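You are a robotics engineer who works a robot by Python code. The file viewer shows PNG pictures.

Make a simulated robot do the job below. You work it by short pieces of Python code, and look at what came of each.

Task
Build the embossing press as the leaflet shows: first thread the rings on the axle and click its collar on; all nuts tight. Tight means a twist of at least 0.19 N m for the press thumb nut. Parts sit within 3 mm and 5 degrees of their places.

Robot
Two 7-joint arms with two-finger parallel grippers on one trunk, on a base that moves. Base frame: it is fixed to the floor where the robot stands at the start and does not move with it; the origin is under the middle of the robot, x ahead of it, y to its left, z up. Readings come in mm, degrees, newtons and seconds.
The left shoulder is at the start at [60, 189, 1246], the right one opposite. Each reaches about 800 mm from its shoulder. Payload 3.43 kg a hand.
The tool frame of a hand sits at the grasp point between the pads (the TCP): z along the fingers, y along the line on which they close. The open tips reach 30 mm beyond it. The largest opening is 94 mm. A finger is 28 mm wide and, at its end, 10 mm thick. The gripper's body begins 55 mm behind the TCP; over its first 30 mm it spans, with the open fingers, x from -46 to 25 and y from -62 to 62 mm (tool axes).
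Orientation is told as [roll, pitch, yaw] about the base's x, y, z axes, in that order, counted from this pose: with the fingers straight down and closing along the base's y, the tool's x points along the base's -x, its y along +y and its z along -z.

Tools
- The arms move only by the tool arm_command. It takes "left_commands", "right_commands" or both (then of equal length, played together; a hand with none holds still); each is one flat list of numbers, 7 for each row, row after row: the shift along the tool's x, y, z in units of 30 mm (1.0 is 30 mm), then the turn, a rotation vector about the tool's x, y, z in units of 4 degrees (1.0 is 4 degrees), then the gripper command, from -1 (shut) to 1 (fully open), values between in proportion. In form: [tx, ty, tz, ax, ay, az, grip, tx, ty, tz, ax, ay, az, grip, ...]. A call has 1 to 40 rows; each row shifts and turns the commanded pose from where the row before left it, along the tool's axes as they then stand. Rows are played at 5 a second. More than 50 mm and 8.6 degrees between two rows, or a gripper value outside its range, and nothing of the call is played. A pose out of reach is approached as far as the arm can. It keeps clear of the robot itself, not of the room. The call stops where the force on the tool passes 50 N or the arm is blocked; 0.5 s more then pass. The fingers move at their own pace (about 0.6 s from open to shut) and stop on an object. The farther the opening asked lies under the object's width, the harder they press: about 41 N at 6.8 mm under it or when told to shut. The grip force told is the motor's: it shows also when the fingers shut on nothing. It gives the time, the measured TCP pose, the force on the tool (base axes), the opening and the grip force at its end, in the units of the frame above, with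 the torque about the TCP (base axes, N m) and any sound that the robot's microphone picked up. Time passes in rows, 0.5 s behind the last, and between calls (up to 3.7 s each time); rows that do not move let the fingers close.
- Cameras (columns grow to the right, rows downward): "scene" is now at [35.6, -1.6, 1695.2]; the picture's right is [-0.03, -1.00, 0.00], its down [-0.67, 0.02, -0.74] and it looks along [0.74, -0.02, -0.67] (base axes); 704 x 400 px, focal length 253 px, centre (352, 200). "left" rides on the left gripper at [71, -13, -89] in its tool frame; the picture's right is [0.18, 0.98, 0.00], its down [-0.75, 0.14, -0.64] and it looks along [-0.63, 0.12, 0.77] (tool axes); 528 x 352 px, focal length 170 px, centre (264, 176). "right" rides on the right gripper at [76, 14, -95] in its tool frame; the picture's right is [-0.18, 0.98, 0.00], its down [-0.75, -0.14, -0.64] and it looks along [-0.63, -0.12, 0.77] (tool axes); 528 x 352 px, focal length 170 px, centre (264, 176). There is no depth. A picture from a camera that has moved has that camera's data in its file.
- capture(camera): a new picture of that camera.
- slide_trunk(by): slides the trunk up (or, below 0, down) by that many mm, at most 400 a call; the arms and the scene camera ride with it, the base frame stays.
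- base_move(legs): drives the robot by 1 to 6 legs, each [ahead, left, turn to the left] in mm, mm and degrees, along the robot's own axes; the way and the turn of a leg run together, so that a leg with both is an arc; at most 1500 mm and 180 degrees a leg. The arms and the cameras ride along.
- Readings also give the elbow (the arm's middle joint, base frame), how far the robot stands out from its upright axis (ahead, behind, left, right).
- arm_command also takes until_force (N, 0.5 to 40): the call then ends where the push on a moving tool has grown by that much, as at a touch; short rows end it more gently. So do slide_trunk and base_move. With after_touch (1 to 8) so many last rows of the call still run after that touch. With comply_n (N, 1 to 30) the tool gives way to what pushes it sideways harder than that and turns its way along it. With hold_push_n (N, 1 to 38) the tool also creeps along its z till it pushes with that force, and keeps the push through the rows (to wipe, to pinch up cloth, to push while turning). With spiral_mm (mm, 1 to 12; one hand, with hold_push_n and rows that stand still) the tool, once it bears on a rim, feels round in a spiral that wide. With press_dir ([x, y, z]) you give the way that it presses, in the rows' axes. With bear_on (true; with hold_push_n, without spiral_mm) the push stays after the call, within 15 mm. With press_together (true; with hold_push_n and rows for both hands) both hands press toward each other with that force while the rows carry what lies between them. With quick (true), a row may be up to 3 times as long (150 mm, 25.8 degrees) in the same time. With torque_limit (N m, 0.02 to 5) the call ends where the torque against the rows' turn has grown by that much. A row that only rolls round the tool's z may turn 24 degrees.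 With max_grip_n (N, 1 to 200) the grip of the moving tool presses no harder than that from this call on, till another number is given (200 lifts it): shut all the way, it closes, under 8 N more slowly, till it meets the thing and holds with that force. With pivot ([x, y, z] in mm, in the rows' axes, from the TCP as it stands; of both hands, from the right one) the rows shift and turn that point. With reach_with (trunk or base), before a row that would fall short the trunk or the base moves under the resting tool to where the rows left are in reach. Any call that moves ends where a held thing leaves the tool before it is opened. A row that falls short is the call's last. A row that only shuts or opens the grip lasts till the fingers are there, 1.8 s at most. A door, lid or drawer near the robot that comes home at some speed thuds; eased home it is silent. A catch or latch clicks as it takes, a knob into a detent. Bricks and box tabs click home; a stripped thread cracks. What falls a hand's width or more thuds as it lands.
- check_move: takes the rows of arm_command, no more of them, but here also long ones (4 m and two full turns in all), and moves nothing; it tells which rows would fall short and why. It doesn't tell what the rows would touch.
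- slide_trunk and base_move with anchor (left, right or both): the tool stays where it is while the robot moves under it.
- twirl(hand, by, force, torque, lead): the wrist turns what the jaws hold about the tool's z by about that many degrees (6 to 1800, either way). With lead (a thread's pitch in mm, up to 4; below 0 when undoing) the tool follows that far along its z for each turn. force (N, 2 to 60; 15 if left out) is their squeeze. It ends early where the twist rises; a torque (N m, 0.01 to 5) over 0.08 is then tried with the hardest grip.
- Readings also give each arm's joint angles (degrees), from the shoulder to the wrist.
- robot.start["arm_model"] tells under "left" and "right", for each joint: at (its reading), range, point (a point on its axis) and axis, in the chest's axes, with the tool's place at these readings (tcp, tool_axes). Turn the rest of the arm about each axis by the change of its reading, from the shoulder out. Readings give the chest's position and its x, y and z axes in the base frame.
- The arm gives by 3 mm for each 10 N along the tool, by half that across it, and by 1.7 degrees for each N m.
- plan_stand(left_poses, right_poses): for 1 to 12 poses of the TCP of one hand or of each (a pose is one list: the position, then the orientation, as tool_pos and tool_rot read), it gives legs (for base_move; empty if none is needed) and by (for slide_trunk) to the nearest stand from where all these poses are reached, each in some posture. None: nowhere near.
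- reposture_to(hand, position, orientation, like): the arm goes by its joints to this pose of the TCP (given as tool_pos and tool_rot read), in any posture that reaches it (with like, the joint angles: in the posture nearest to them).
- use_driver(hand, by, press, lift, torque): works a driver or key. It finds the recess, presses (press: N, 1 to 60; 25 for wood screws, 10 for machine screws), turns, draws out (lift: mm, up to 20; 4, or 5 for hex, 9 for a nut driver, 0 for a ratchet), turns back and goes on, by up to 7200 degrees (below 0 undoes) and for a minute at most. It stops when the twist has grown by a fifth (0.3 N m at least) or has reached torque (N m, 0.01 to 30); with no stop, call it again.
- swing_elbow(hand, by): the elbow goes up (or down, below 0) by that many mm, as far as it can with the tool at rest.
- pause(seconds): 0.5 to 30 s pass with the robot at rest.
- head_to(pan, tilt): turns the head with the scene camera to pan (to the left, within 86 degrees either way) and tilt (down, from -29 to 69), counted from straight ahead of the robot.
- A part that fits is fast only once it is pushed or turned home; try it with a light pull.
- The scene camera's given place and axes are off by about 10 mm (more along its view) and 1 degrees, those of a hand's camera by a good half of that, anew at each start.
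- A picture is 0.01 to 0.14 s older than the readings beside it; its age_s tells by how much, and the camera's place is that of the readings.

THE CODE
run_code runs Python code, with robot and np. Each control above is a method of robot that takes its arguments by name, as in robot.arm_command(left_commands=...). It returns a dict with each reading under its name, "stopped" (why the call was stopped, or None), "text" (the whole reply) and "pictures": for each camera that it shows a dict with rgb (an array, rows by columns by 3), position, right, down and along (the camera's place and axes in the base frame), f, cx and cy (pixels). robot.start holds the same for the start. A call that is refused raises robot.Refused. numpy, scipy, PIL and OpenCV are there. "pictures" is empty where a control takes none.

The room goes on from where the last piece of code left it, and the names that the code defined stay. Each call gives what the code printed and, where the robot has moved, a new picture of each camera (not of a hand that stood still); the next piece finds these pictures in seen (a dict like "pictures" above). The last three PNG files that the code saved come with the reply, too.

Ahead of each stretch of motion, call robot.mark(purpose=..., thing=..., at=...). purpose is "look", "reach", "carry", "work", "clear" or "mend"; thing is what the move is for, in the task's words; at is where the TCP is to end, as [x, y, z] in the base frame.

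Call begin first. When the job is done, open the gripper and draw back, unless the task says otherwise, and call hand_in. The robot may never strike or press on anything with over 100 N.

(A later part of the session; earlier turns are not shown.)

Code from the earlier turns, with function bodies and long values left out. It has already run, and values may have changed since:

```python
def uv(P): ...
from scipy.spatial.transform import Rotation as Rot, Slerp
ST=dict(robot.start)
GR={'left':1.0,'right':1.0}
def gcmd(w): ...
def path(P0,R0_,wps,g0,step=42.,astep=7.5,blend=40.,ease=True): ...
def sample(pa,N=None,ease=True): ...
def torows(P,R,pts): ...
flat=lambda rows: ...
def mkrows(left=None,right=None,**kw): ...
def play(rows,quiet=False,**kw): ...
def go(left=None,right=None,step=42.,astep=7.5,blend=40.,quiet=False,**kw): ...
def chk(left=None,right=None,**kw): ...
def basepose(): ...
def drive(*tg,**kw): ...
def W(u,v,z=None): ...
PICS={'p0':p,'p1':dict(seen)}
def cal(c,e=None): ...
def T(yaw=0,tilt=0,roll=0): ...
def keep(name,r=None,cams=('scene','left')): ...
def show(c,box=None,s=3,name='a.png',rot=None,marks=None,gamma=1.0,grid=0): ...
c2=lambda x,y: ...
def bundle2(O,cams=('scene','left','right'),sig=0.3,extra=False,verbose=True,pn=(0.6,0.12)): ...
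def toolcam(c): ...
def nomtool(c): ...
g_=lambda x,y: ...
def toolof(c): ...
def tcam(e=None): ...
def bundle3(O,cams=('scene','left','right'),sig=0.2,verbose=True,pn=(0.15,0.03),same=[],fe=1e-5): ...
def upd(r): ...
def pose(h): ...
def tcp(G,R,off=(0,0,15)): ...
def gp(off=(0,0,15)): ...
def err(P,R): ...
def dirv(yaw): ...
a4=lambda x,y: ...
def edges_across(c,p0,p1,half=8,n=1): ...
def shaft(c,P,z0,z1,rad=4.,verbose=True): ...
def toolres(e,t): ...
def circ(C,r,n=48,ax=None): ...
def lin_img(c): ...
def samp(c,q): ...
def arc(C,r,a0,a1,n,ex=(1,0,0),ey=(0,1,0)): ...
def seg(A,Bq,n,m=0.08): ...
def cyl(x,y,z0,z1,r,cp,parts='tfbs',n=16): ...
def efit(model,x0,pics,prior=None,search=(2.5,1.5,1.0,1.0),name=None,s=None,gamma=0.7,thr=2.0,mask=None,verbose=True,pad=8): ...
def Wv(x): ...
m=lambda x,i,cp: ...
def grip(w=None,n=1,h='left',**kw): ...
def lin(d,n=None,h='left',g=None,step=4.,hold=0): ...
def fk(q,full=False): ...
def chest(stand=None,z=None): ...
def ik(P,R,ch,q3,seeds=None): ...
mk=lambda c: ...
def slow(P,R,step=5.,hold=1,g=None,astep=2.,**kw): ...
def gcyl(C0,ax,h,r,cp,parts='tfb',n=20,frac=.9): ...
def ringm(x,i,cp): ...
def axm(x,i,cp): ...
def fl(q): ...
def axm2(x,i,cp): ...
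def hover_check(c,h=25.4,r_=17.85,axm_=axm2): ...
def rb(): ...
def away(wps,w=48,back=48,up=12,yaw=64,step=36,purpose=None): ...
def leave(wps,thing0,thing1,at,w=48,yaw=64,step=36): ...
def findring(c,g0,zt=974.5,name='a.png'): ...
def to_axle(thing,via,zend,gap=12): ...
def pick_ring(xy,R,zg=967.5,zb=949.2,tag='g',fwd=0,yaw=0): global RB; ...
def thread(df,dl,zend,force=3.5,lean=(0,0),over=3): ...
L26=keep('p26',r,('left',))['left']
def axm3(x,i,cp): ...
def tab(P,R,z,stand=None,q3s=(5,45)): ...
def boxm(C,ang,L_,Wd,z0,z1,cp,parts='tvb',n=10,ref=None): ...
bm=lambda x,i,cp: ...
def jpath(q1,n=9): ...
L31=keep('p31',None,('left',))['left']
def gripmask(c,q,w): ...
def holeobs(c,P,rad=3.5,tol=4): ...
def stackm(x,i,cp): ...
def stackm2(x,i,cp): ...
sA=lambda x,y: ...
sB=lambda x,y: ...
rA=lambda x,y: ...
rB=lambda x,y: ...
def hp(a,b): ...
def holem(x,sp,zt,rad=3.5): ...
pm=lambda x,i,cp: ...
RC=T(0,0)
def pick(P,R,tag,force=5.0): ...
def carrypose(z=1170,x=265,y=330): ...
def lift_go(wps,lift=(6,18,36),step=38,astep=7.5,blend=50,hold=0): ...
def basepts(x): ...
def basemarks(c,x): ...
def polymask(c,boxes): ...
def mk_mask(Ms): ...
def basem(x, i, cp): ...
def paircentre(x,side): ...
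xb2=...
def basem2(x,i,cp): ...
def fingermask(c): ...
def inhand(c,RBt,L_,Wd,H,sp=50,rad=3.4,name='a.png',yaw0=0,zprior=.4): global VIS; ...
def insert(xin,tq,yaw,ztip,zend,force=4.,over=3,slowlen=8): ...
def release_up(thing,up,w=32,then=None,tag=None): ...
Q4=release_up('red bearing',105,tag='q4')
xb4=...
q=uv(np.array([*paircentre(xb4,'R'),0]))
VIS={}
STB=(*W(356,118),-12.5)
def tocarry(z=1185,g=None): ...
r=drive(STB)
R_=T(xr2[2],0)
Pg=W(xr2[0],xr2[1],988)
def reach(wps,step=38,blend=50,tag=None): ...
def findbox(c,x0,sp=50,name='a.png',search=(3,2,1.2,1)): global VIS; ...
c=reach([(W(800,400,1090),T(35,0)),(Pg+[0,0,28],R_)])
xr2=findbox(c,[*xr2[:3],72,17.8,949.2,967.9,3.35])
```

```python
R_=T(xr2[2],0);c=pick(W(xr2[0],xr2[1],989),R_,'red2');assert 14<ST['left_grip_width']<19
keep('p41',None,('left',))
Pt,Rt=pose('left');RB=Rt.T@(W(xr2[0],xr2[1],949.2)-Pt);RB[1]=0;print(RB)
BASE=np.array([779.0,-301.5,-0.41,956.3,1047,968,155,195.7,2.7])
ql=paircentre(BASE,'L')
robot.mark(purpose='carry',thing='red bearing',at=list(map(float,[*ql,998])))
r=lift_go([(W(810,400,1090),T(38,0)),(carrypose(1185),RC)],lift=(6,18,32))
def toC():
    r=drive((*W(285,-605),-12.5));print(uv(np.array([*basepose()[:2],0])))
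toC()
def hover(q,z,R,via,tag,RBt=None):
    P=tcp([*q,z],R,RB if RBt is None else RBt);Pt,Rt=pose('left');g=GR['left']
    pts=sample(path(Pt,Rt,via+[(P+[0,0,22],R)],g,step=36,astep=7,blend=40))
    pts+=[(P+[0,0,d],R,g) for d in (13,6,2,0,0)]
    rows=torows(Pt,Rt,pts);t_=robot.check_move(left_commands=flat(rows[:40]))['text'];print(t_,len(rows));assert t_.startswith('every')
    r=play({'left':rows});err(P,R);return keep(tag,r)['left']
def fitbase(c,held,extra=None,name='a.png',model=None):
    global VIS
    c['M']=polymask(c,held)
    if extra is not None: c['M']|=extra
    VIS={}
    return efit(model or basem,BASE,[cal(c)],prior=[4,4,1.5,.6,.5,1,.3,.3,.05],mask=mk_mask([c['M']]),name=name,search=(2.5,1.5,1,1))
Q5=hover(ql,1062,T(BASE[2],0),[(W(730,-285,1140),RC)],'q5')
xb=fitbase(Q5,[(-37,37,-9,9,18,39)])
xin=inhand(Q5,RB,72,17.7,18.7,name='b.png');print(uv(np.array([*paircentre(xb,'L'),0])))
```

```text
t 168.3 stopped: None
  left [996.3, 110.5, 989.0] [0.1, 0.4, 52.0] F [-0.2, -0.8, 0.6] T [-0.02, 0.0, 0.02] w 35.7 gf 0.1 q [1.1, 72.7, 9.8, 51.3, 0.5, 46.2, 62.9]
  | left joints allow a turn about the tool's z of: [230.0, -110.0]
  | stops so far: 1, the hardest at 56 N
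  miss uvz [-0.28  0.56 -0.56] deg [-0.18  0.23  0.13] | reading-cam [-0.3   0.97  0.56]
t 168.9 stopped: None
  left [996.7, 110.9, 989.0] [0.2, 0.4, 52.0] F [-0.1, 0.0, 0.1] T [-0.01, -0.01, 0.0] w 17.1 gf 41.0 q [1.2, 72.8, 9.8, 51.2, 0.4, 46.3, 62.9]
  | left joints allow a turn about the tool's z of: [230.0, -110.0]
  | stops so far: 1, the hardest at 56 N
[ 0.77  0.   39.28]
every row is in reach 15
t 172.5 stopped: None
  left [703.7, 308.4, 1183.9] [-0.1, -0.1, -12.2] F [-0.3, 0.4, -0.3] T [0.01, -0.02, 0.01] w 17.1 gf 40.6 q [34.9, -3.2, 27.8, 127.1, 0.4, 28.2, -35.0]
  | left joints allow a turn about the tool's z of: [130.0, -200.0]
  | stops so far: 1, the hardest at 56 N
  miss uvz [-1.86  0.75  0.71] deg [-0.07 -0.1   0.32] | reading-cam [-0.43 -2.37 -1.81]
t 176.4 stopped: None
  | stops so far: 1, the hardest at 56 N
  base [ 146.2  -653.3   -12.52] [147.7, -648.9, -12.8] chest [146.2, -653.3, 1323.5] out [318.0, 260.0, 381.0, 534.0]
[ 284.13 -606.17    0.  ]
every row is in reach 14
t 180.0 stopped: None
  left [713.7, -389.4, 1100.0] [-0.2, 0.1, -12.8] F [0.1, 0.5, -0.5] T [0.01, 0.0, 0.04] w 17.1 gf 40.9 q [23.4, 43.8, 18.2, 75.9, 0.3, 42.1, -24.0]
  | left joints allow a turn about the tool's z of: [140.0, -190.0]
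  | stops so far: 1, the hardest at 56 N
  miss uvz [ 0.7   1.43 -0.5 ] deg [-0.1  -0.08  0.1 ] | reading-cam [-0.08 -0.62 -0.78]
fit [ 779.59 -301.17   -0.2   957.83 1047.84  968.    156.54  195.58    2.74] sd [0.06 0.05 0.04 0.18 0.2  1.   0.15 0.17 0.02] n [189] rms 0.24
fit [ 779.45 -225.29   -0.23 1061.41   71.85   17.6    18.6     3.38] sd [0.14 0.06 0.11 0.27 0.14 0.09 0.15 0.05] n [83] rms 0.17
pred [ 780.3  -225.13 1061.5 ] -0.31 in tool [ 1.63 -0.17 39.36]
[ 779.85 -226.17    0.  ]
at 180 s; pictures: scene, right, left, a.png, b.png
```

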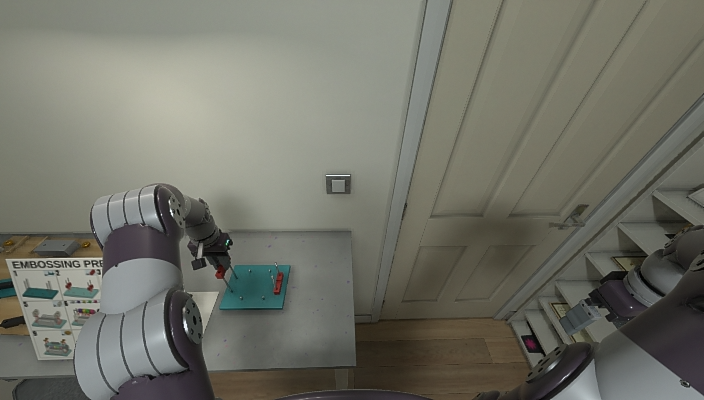

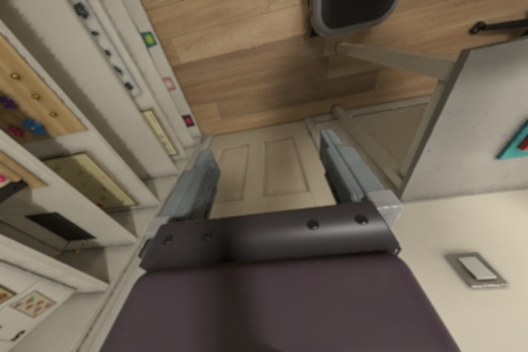

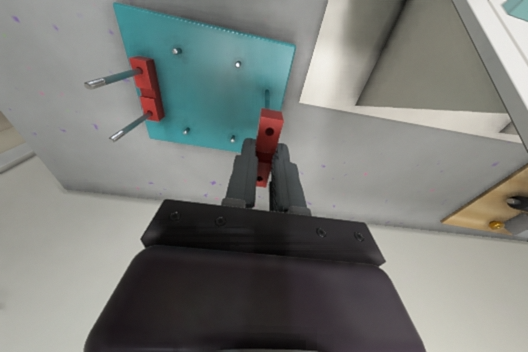

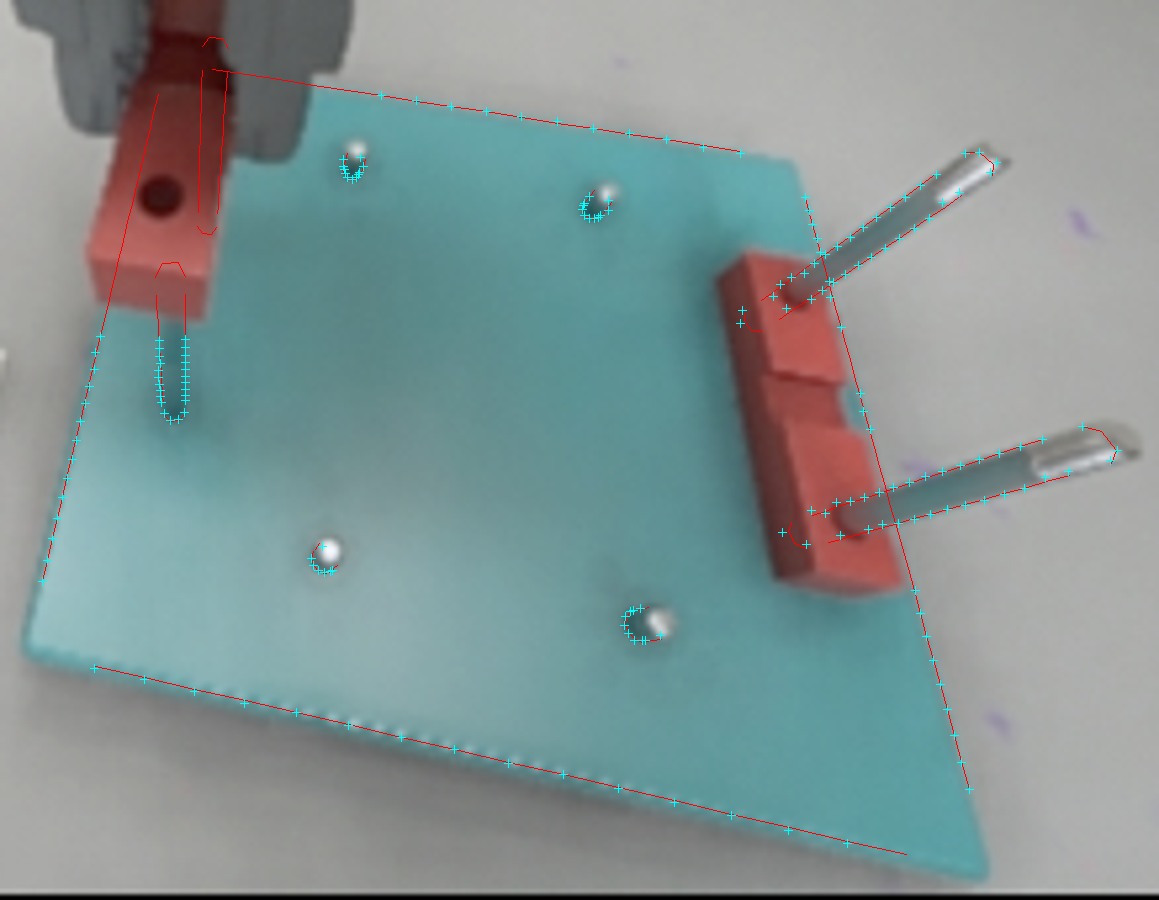

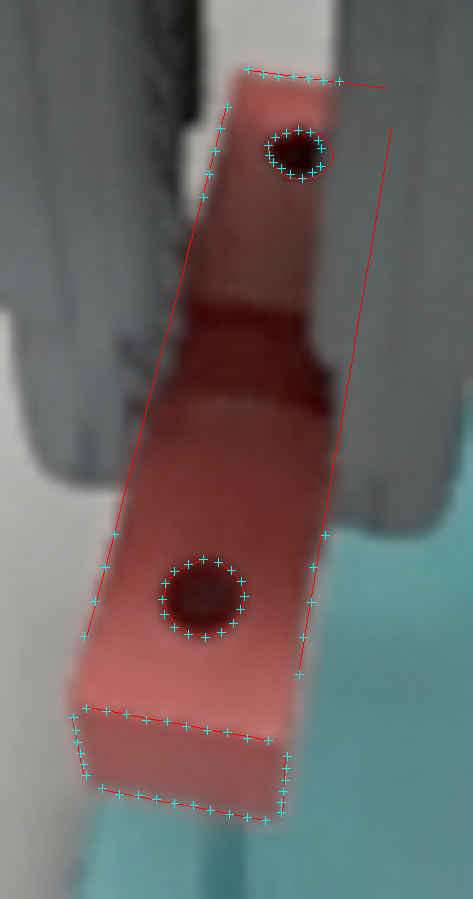

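```python
tq=uv(np.array([*paircentre(xb,'L'),0]))
r=insert(xin,tq,-0.3,1049,960,over=0.3)
Q6=keep('q6',r,('left',))['left'];show(Q6,(100,30,400,230),4.5,'b.png')
```

```text
t 185.8 stopped: None
  left [713.8, -389.5, 997.0] [-0.2, 0.0, -12.8] F [0.2, 0.4, 2.0] T [-0.04, 0.06, -0.02] w 17.1 gf 41.2 q [23.3, 57.0, 20.8, 68.7, 0.4, 33.4, -23.9]
  | left joints allow a turn about the tool's z of: [140.0, -190.0]
  | stops so far: 1, the hardest at 56 N
part bottom at [ 780.96 -226.84  958.38]
at 186 s; pictures: scene, left, b.png
```

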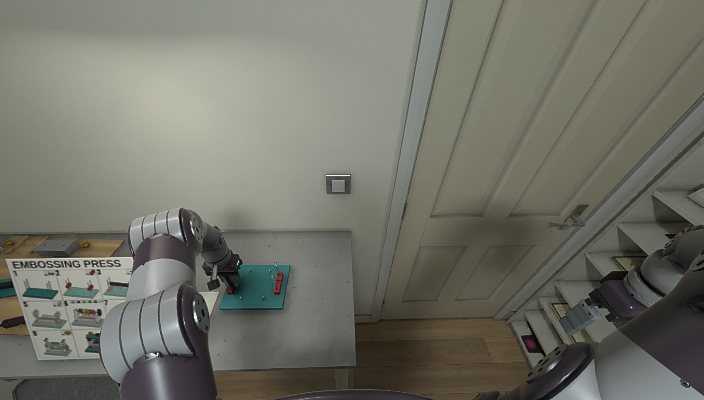

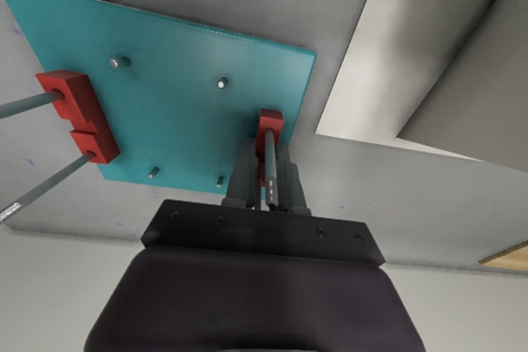

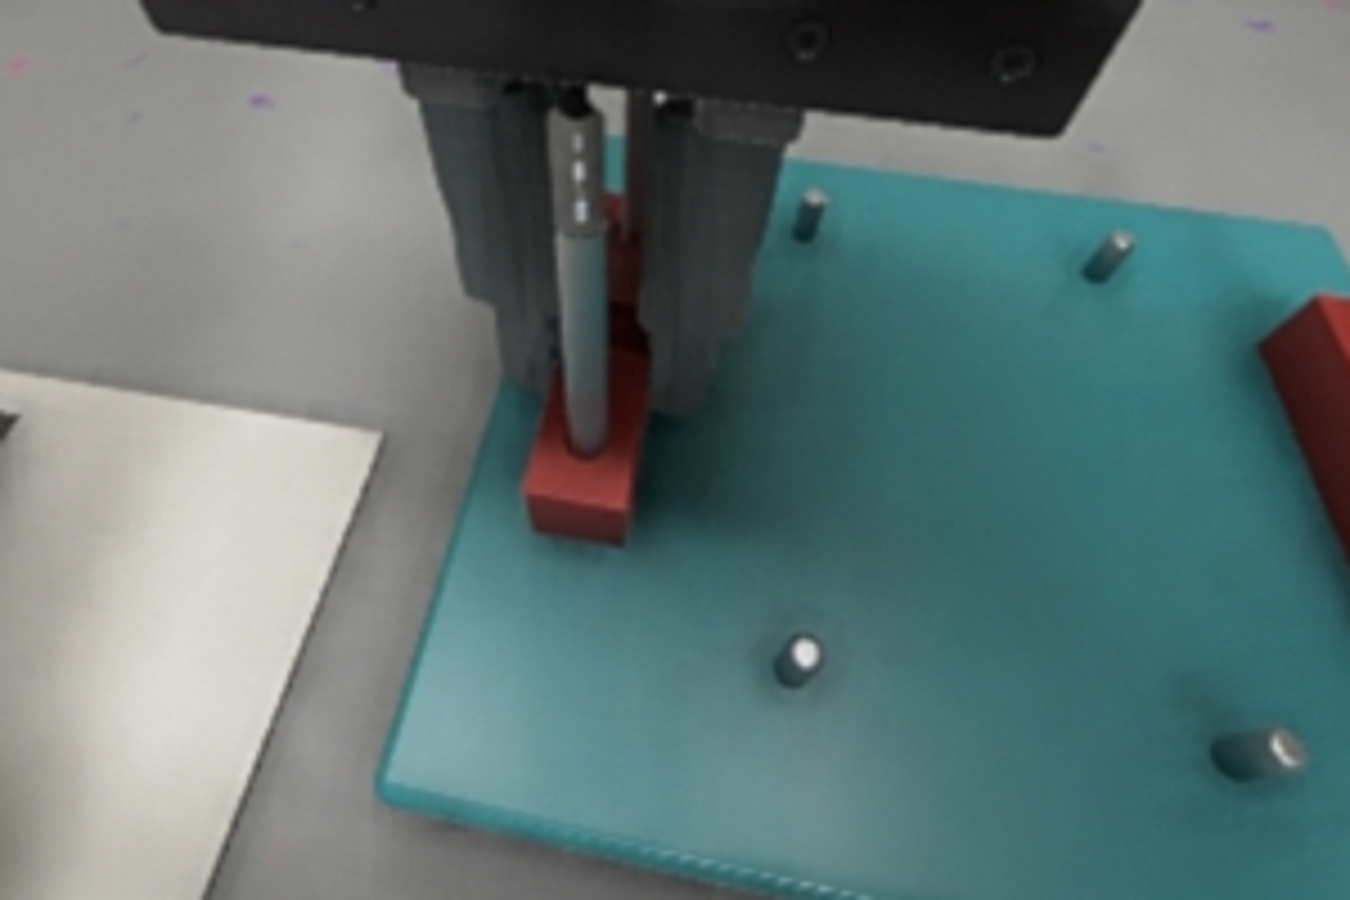

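```python
Q7=release_up('red bearing',100,tag='q7')
def hcyl(C,ang,L0_,L1_,r,cp,ends='',n=16):
    """level cylinder: silhouette lines from L0_ to L1_ along the axis, and end arcs"""
    a=np.radians(ang-12.5);e=np.array([np.cos(a),np.sin(a),0]);C=np.array(C,float);d=cp-C;ex=d-(d@e)*e;D=np.linalg.norm(ex);ex/=D;ey=np.cross(e,ex);h=np.arccos(r/D);out=[]
    for s_ in (1,-1):
        o=r*(np.cos(h)*ex+s_*np.sin(h)*ey);out.append(seg(C+L0_*e+o,C+L1_*e+o,n))
    for k,L_ in (('0',L0_),('1',L1_)):
        if k in ends: out.append(arc(C+L_*e,r,-h*.85,h*.85,10,ex,ey))
    return out
def rollm(x,i,cp):
    C=W(x[0],x[1],x[3]);return hcyl(C,x[2],-x[5]/2,x[5]/2,x[4],cp,'01',30)+hcyl(C,x[2],x[5]/2+3,x[6]/2,4.75,cp,'1',6)+hcyl(C,x[2],-x[6]/2,-x[5]/2-3,4.75,cp,'0',6)
cs=[PICS['pick_red2']['left'],L26,L31,PICS['p30']['left']]
xro=efit(rollm,[879,393,87,964,15,128,170],[cal(c) for c in cs],prior=[6,6,3,3,3,6,6],mask=mk_mask([fingermask(c) for c in cs]),search=(6,4,2.5,1.5,1),name='a.png')
robot.mark(purpose='reach',thing='roller',at=list(map(float,W(xro[0],xro[1],xro[3]+18))))
def fromC(g,left=True):
    wp=([(W(735,-280,1140),RC)] if left else [])+[(carrypose(1185),RC,g)]
    r=go(left=wp,step=42);r=drive(STB);print(uv(np.array([*basepose()[:2],0])))
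fromC(gcmd(44))
show(Q7,(60,0,330,200),5,'b.png')
```

```text
t 187.9 stopped: None
  left [713.4, -389.7, 1097.2] [-0.1, 0.1, -12.8] F [0.1, -0.4, -1.6] T [0.01, 0.02, -0.01] w 32.2 gf 0.0 q [23.4, 43.9, 18.6, 75.4, 0.2, 42.1, -23.8]
  | left joints allow a turn about the tool's z of: [140.0, -190.0]
  | stops so far: 1, the hardest at 56 N
fit [875.56 393.51  86.67 963.1   14.76 128.18 170.48] sd [0.03 0.04 0.04 0.04 0.03 0.11 0.1 ] n [79, 62, 71, 74] rms 0.24
t 190.1 stopped: None
  left [478.0, -384.5, 1183.0] [-0.2, 0.0, -12.8] F [-0.5, -0.7, 0.4] T [0.01, 0.02, 0.0] w 43.3 gf 0.0 q [35.1, -4.0, 29.6, 125.8, 0.5, 28.6, -35.8]
  | left joints allow a turn about the tool's z of: [130.0, -200.0]
  | stops so far: 1, the hardest at 56 N
t 194.3 stopped: None
  | stops so far: 1, the hardest at 56 N
  base [372.8   37.5  -12.24] [374.5, 41.2, -12.0] chest [372.8, 37.5, 1323.8] out [319.0, 260.0, 383.0, 534.0]
[355.85 117.3    0.  ]
at 194 s; pictures: scene, right, left, a.png, b.png
```

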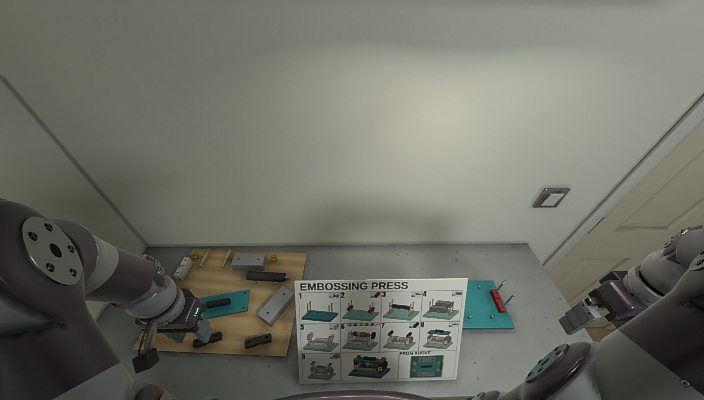

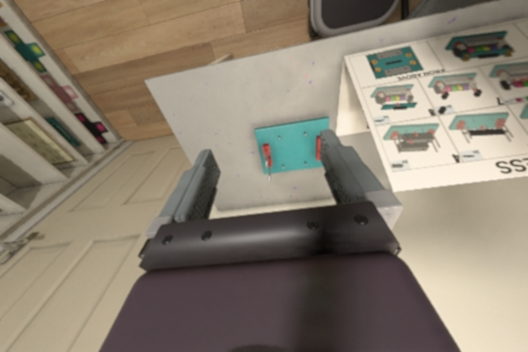

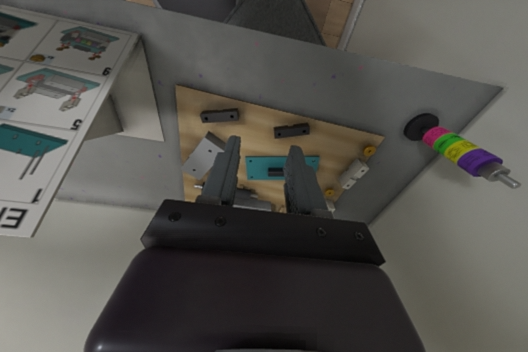

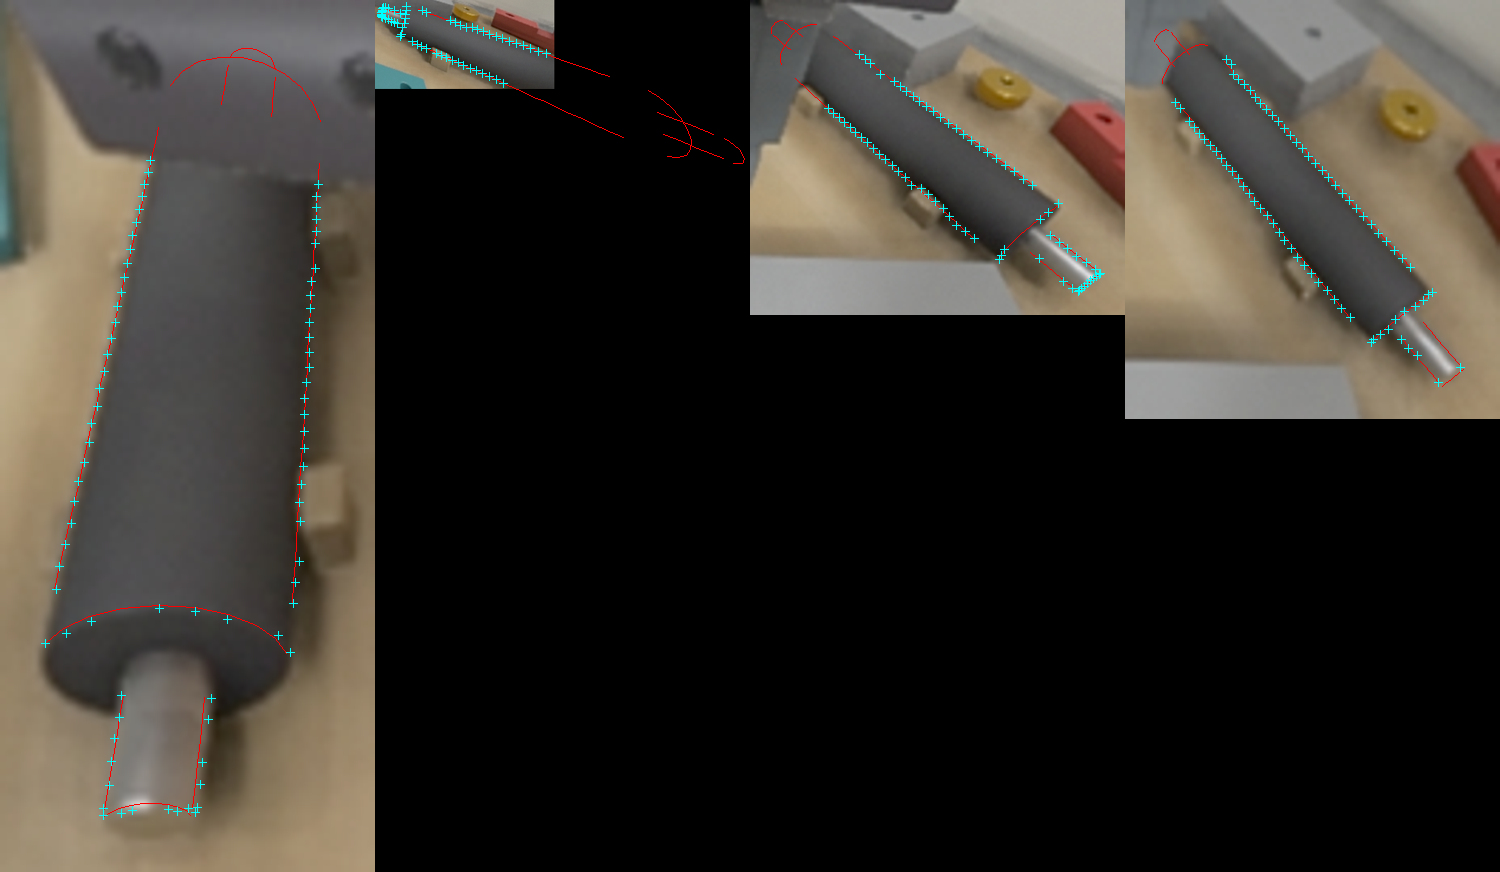

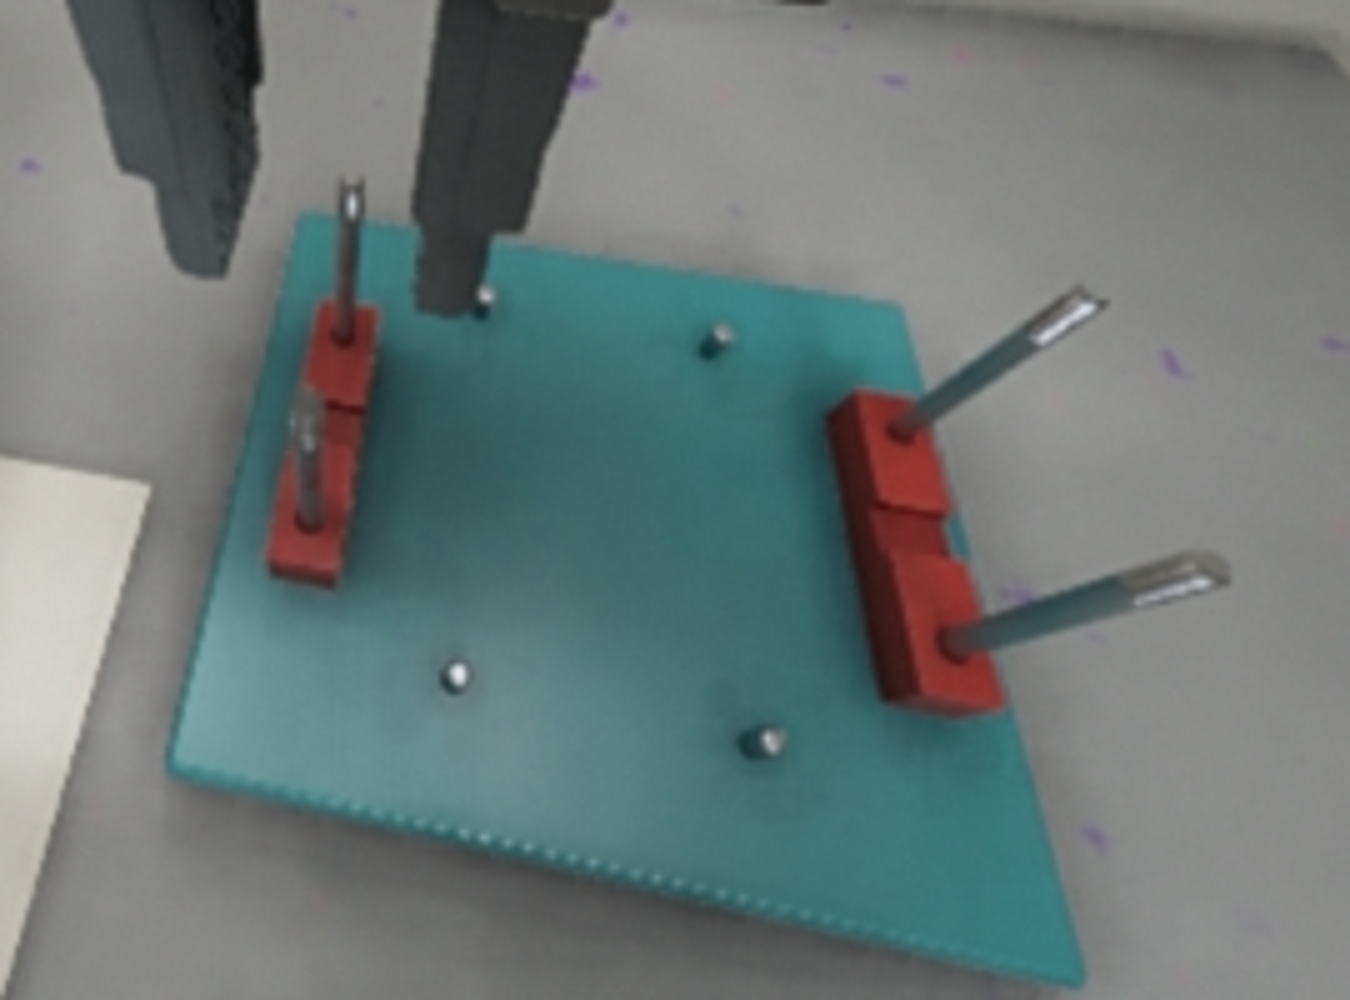

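```python
R_=T(xro[2],0);Pg=W(xro[0],xro[1],984)
c=reach([(W(790,420,1090),T(55,0)),(Pg+[0,0,40],R_)])
def fitroll(c,x0,name='a.png',zp=.3):
    return efit(rollm,x0,[cal(c)],prior=[4,4,3,zp,.1,.3,.3],mask=mk_mask([fingermask(c)]),search=(3,2,1.2,1),name=name)
xro=fitroll(c,[*xro[:3],964,14.85,128,170.3])
show(c,(130,0,400,220),5,'b.png')
```

```text
every row is in reach 13
t 198.2 stopped: None
  left [938.5, 197.3, 1022.3] [0.2, 0.0, 74.2] F [-1.5, -0.2, 0.3] T [0.03, 0.02, 0.0] w 43.3 gf 0.0 q [10.6, 51.2, 23.0, 71.6, 0.0, 34.1, 75.8]
  | left joints allow a turn about the tool's z of: [240.0, -90.0]
  | stops so far: 1, the hardest at 56 N
  miss uvz [-3.12  1.51 -0.88] deg [ 0.05  0.14 -0.01] | reading-cam [ 1.24  0.48 -0.82]
fit [874.34 392.94  86.77 963.55  14.77 127.86 169.93] sd [0.04 0.11 0.04 0.2  0.04 0.19 0.21] n [117] rms 0.21
at 198 s; pictures: scene, left, a.png, b.png
```

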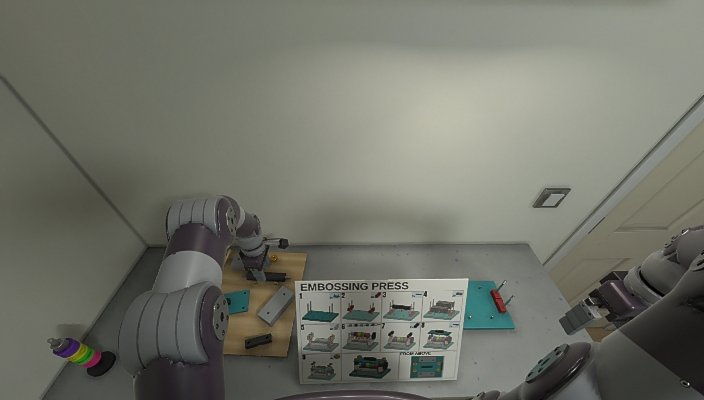

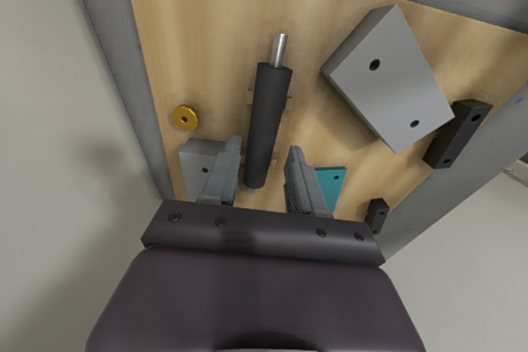

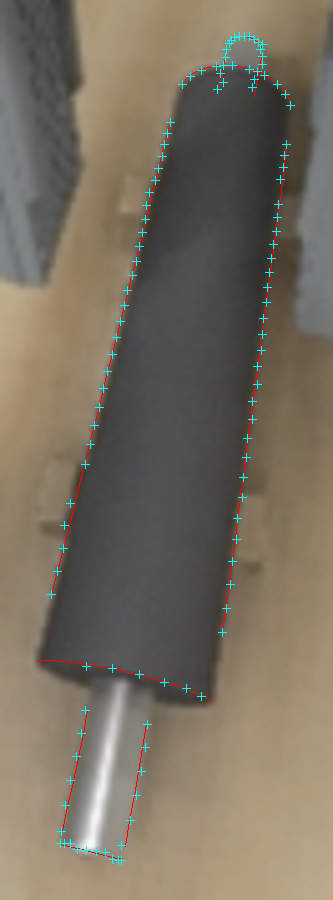

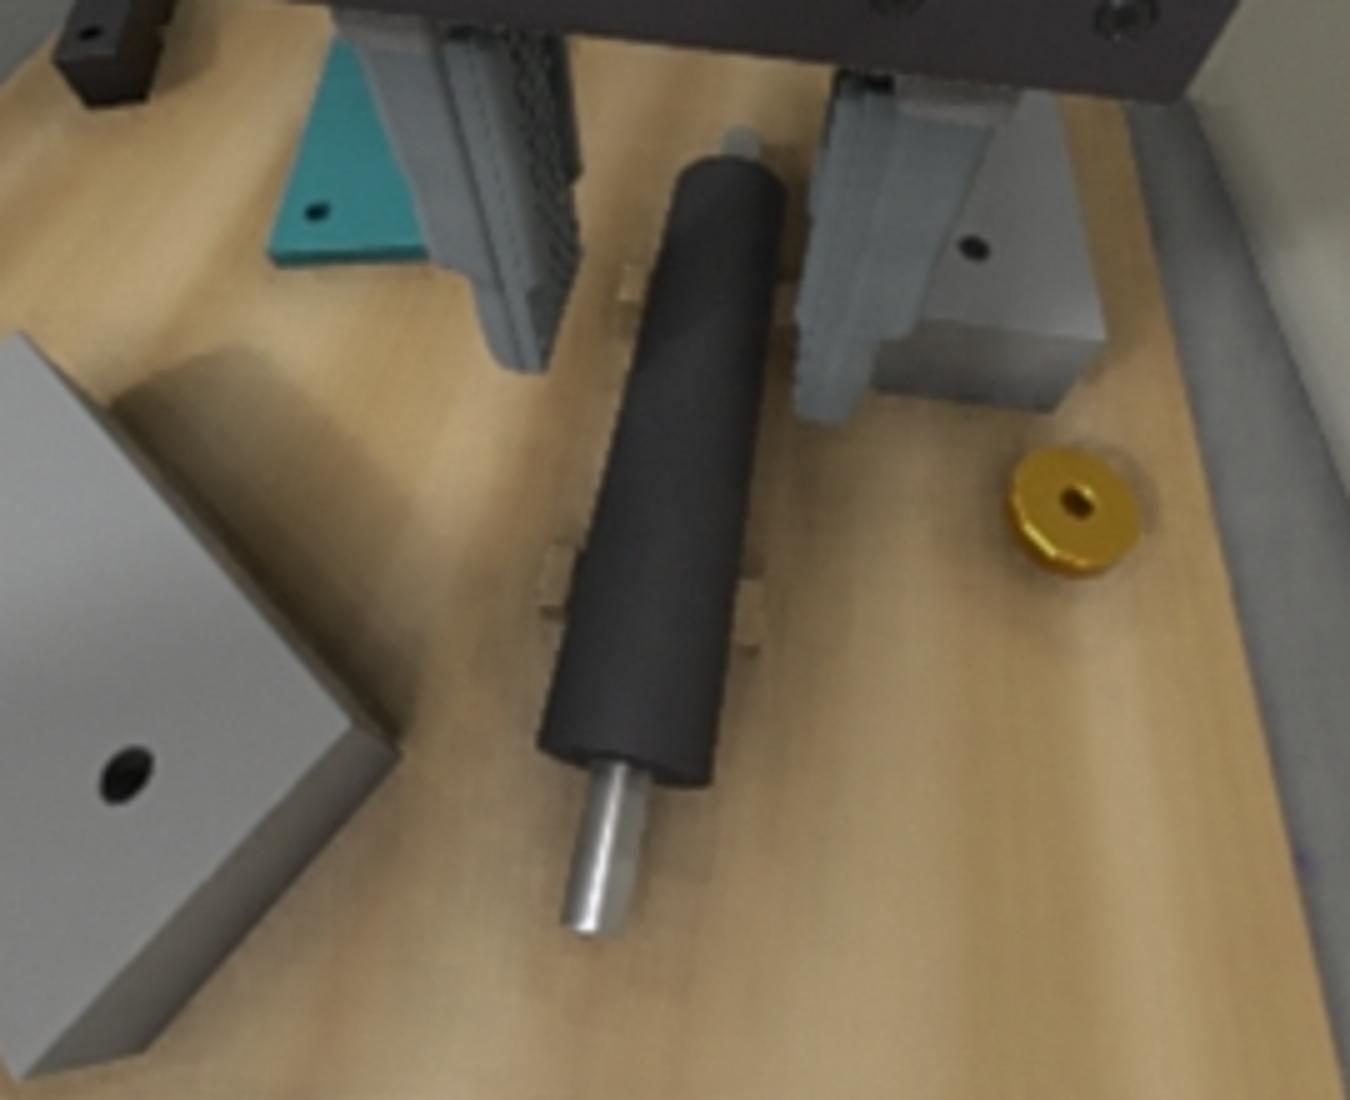

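```python
R_=T(xro[2],0);c=pick(W(xro[0]+0.4,xro[1],984),R_,'roller');assert 25<ST['left_grip_width']<31
Pt,Rt=pose('left');xi=fitroll(c,xro);RB=Rt.T@(W(xi[0],xi[1],xi[3])-Pt);print(RB)
R90=T(90+BASE[2],0);qc=W(BASE[0],BASE[1])
robot.mark(purpose='carry',thing='roller',at=list(map(float,[*qc,995])))
r=lift_go([(W(800,420,1100),T(88,0)),(carrypose(1185,255,320),R90)],lift=(6,18,36))
toC()
Q8=hover(qc,1066,R90,[(W(700,-298,1150),R90)],'q8')
show(Q8,(100,0,450,230),4.4,'b.png',marks=basemarks(Q8,BASE))
```

```text
t 200.2 stopped: None
  left [940.6, 193.6, 983.6] [0.2, 0.0, 74.2] F [0.2, 0.4, -0.4] T [0.01, 0.0, 0.02] w 43.3 gf 0.1 q [10.3, 57.5, 23.2, 67.4, 0.0, 31.9, 76.2]
  | left joints allow a turn about the tool's z of: [240.0, -90.0]
  | stops so far: 1, the hardest at 56 N
  miss uvz [ 0.1   0.14 -0.31] deg [ 0.11  0.16 -0.16] | reading-cam [ 1.41 -0.81 -0.09]
t 200.7 stopped: None
  left [940.7, 196.0, 983.9] [0.1, -0.1, 74.2] F [-0.8, 0.0, -0.2] T [0.0, -0.01, 0.01] w 29.1 gf 41.2 q [10.3, 57.3, 23.4, 67.7, 0.0, 31.6, 76.1]
  | left joints allow a turn about the tool's z of: [240.0, -90.0]
  | stops so far: 1, the hardest at 56 N
fit [874.82 393.27  86.76 963.65  14.81 128.14 169.67] sd [0.06 0.12 0.05 0.27 0.05 0.23 0.23] n [72] rms 0.22
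[ 0.49 -0.16 19.91]
every row is in reach 13
t 204.2 stopped: None
  left [689.3, 295.7, 1184.8] [-0.3, 0.2, 77.2] F [-0.1, 0.2, -3.9] T [-0.01, -0.03, 0.02] w 29.1 gf 41.3 q [33.9, -7.3, 31.4, 128.0, 0.8, 27.8, 55.0]
  | left joints allow a turn about the tool's z of: [220.0, -110.0]
  | stops so far: 1, the hardest at 56 N
  miss uvz [-2.22 -2.62 -0.52] deg [-0.24 -0.22  0.22] | reading-cam [1.39 1.31 0.32]
t 208.4 stopped: None
  | stops so far: 1, the hardest at 56 N
  base [ 143.6  -652.9   -12.87] [143.9, -657.9, -13.0] chest [143.6, -652.9, 1323.5] out [309.0, 258.0, 373.0, 531.0]
[ 281.51 -606.34    0.  ]
every row is in reach 14
t 211.3 stopped: None
  left [697.0, -462.7, 1086.2] [-0.2, 0.1, 77.3] F [0.0, -0.3, -2.6] T [0.04, 0.02, -0.01] w 29.1 gf 41.3 q [15.7, 41.2, 21.4, 80.2, 0.4, 36.9, 74.0]
  | left joints allow a turn about the tool's z of: [240.0, -90.0]
  | stops so far: 1, the hardest at 56 N
  miss uvz [ 0.79 -0.9   0.54] deg [-0.1  -0.12  0.17] | reading-cam [ 1.19  0.79 -0.25]
at 211 s; pictures: scene, right, left, a.png, b.png
```

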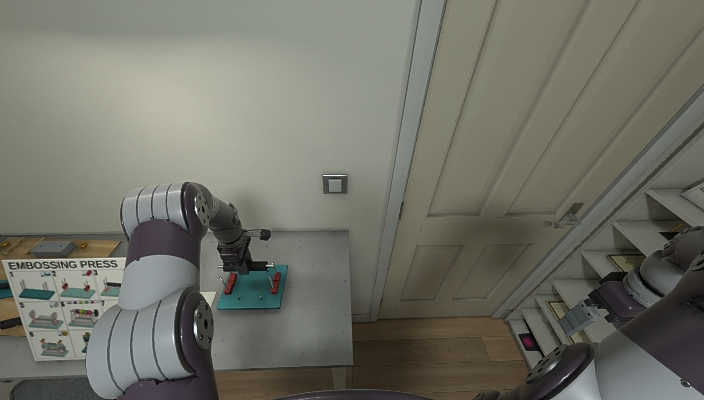

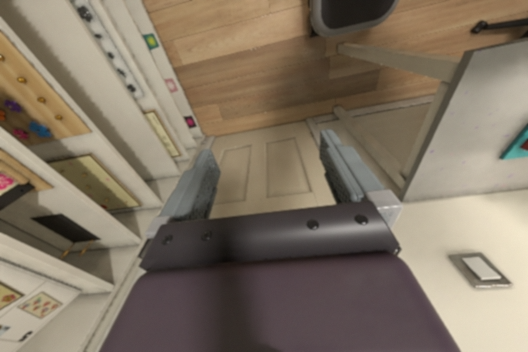

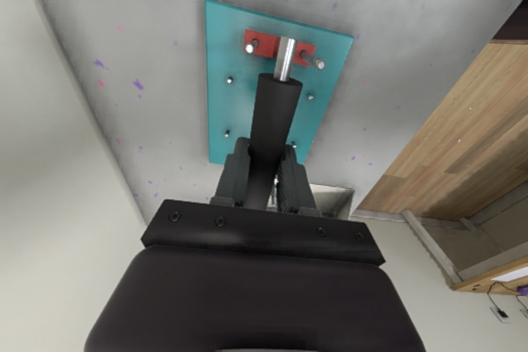

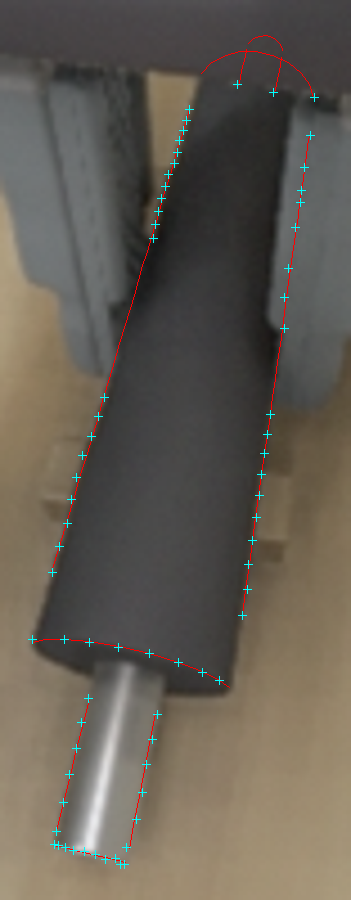

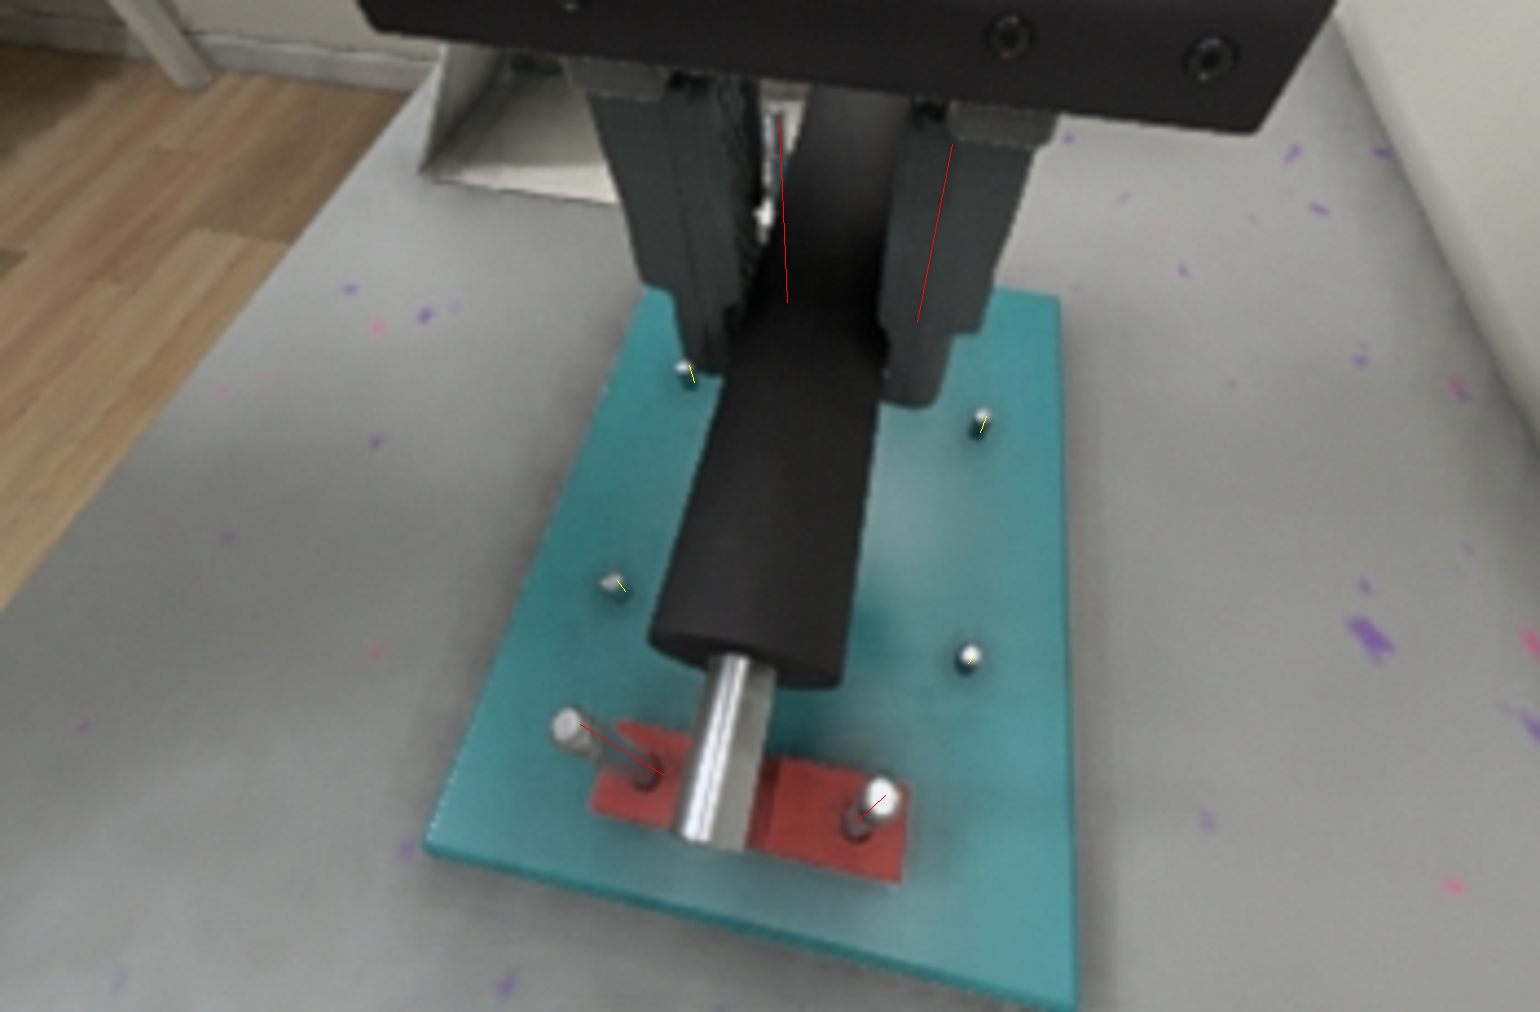

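```python
def mkbase(zrod=976,pegs_=('pFR','pBR','pFL','pBL'),tops=True,zrod2=None):
    def f(x,i,cp):
        rods,pegs=basepts(x);out=boxm(Wv(x),x[2],x[6],x[7],x[3]-10,x[3],cp,'t',16)
        for k,q in rods.items():
            z0=zrod if (zrod2 is None or k[1]=='R') else zrod2
            out+=cyl(*q,z0+2,x[4]-2,x[8],cp,'s',20)
            if tops: out+=cyl(*q,z0,x[4],x[8],cp,'t',8)
        for k in pegs_: out+=cyl(*pegs[k],x[3],x[5],x[8],cp,'bs',6)
        return out
    return f
BASE[4]=1050;BASE[8]=2.85
xb=fitbase(Q8,[(-65,65,-15,15,5,35),(-86,86,-5,5,15,25)],model=mkbase())
Pt,Rt=toolof(Q8);b=uv(Pt+Rt@RB);yaw=np.degrees(np.arctan2(-Rt[1,0],-Rt[0,0]))+12.5;print(b,yaw)
xi=fitroll(Q8,[b[0],b[1],yaw,b[2],14.8,128,170],name='b.png')
```

```text
fit [ 778.41 -302.08   -0.17  957.51 1049.98  968.    156.15  194.81    2.84] sd [0.06 0.05 0.04 0.32 0.36 1.   0.22 0.13 0.03] n [109] rms 0.29
[ 779.84 -302.42 1066.54] 89.7639749084482
fit [ 779.86 -302.33   89.86 1066.53   14.71  128.13  169.87] sd [0.06 0.12 0.06 0.28 0.05 0.23 0.23] n [68] rms 0.23
at 211 s; pictures: a.png, b.png
```

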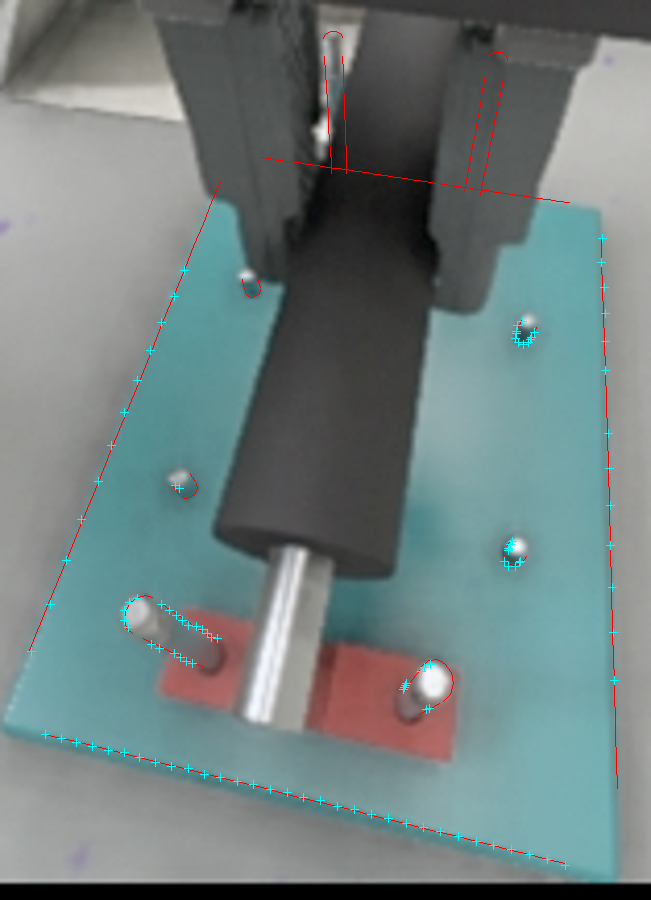

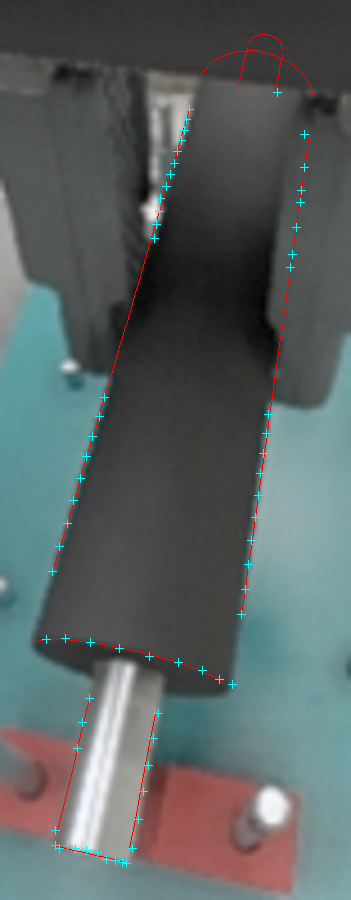

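```python
Pt,Rt=pose('left');RB=Rt.T@(W(xi[0],xi[1],xi[3])-Pt)
R2=Rot.from_euler('z',89.72-xi[2],degrees=True).as_matrix()@Rt
zs=[1061,1054]+list(np.linspace(1046,992,7))+[988,987,987]
r=play({'left':torows(Pt,Rt,[(W(778.45,-302.0,z)-R2@RB,R2,-1) for z in zs])},until_force=4)
Q9=keep('q9',r,('left',))['left']
Pt,Rt=toolof(Q9);b=uv(Pt+Rt@RB);yaw=np.degrees(np.arctan2(-Rt[1,0],-Rt[0,0]))+12.5;print(b,yaw)
xb=fitbase(Q9,[(-65,65,-15,15,5,35),(-86,86,-5,5,15,25)],model=mkbase())
VIS={};q=uv(np.array([*paircentre(xb,'R'),0]))
xq=efit(lambda x,i,cp:boxm(Wv(x),x[2],72,17.8,x[3],x[3]+18.7,cp,'t'),[q[0],q[1],xb[2],957],[cal(Q9)],prior=[2,2,1,2],mask=mk_mask([Q9['M']]),name='b.png')
show(Q9,(140,0,430,150),5.4,'c.png',marks=basemarks(Q9,xb))
```

```text
t 215.1 stopped: None
  left [694.8, -463.5, 1006.2] [-0.2, 0.1, 77.3] F [0.4, -0.3, -2.9] T [-0.04, 0.0, 0.02] w 29.1 gf 41.2 q [15.8, 51.7, 23.9, 74.6, 0.5, 29.5, 73.9]
  | left joints allow a turn about the tool's z of: [240.0, -90.0]
  | stops so far: 1, the hardest at 56 N
[ 779.21 -301.8   986.3 ] 89.70219841250653
fit [ 778.8  -301.83   -0.24  956.46 1050.64  968.    156.03  194.94    2.93] sd [0.04 0.02 0.03 0.2  0.11 1.   0.2  0.08 0.02] n [115] rms 0.24
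fit [ 778.24 -377.54   -0.27  956.99] sd [0.05 0.03 0.09 0.18] n [43] rms 0.21
at 215 s; pictures: scene, left, a.png, b.png, c.png
```

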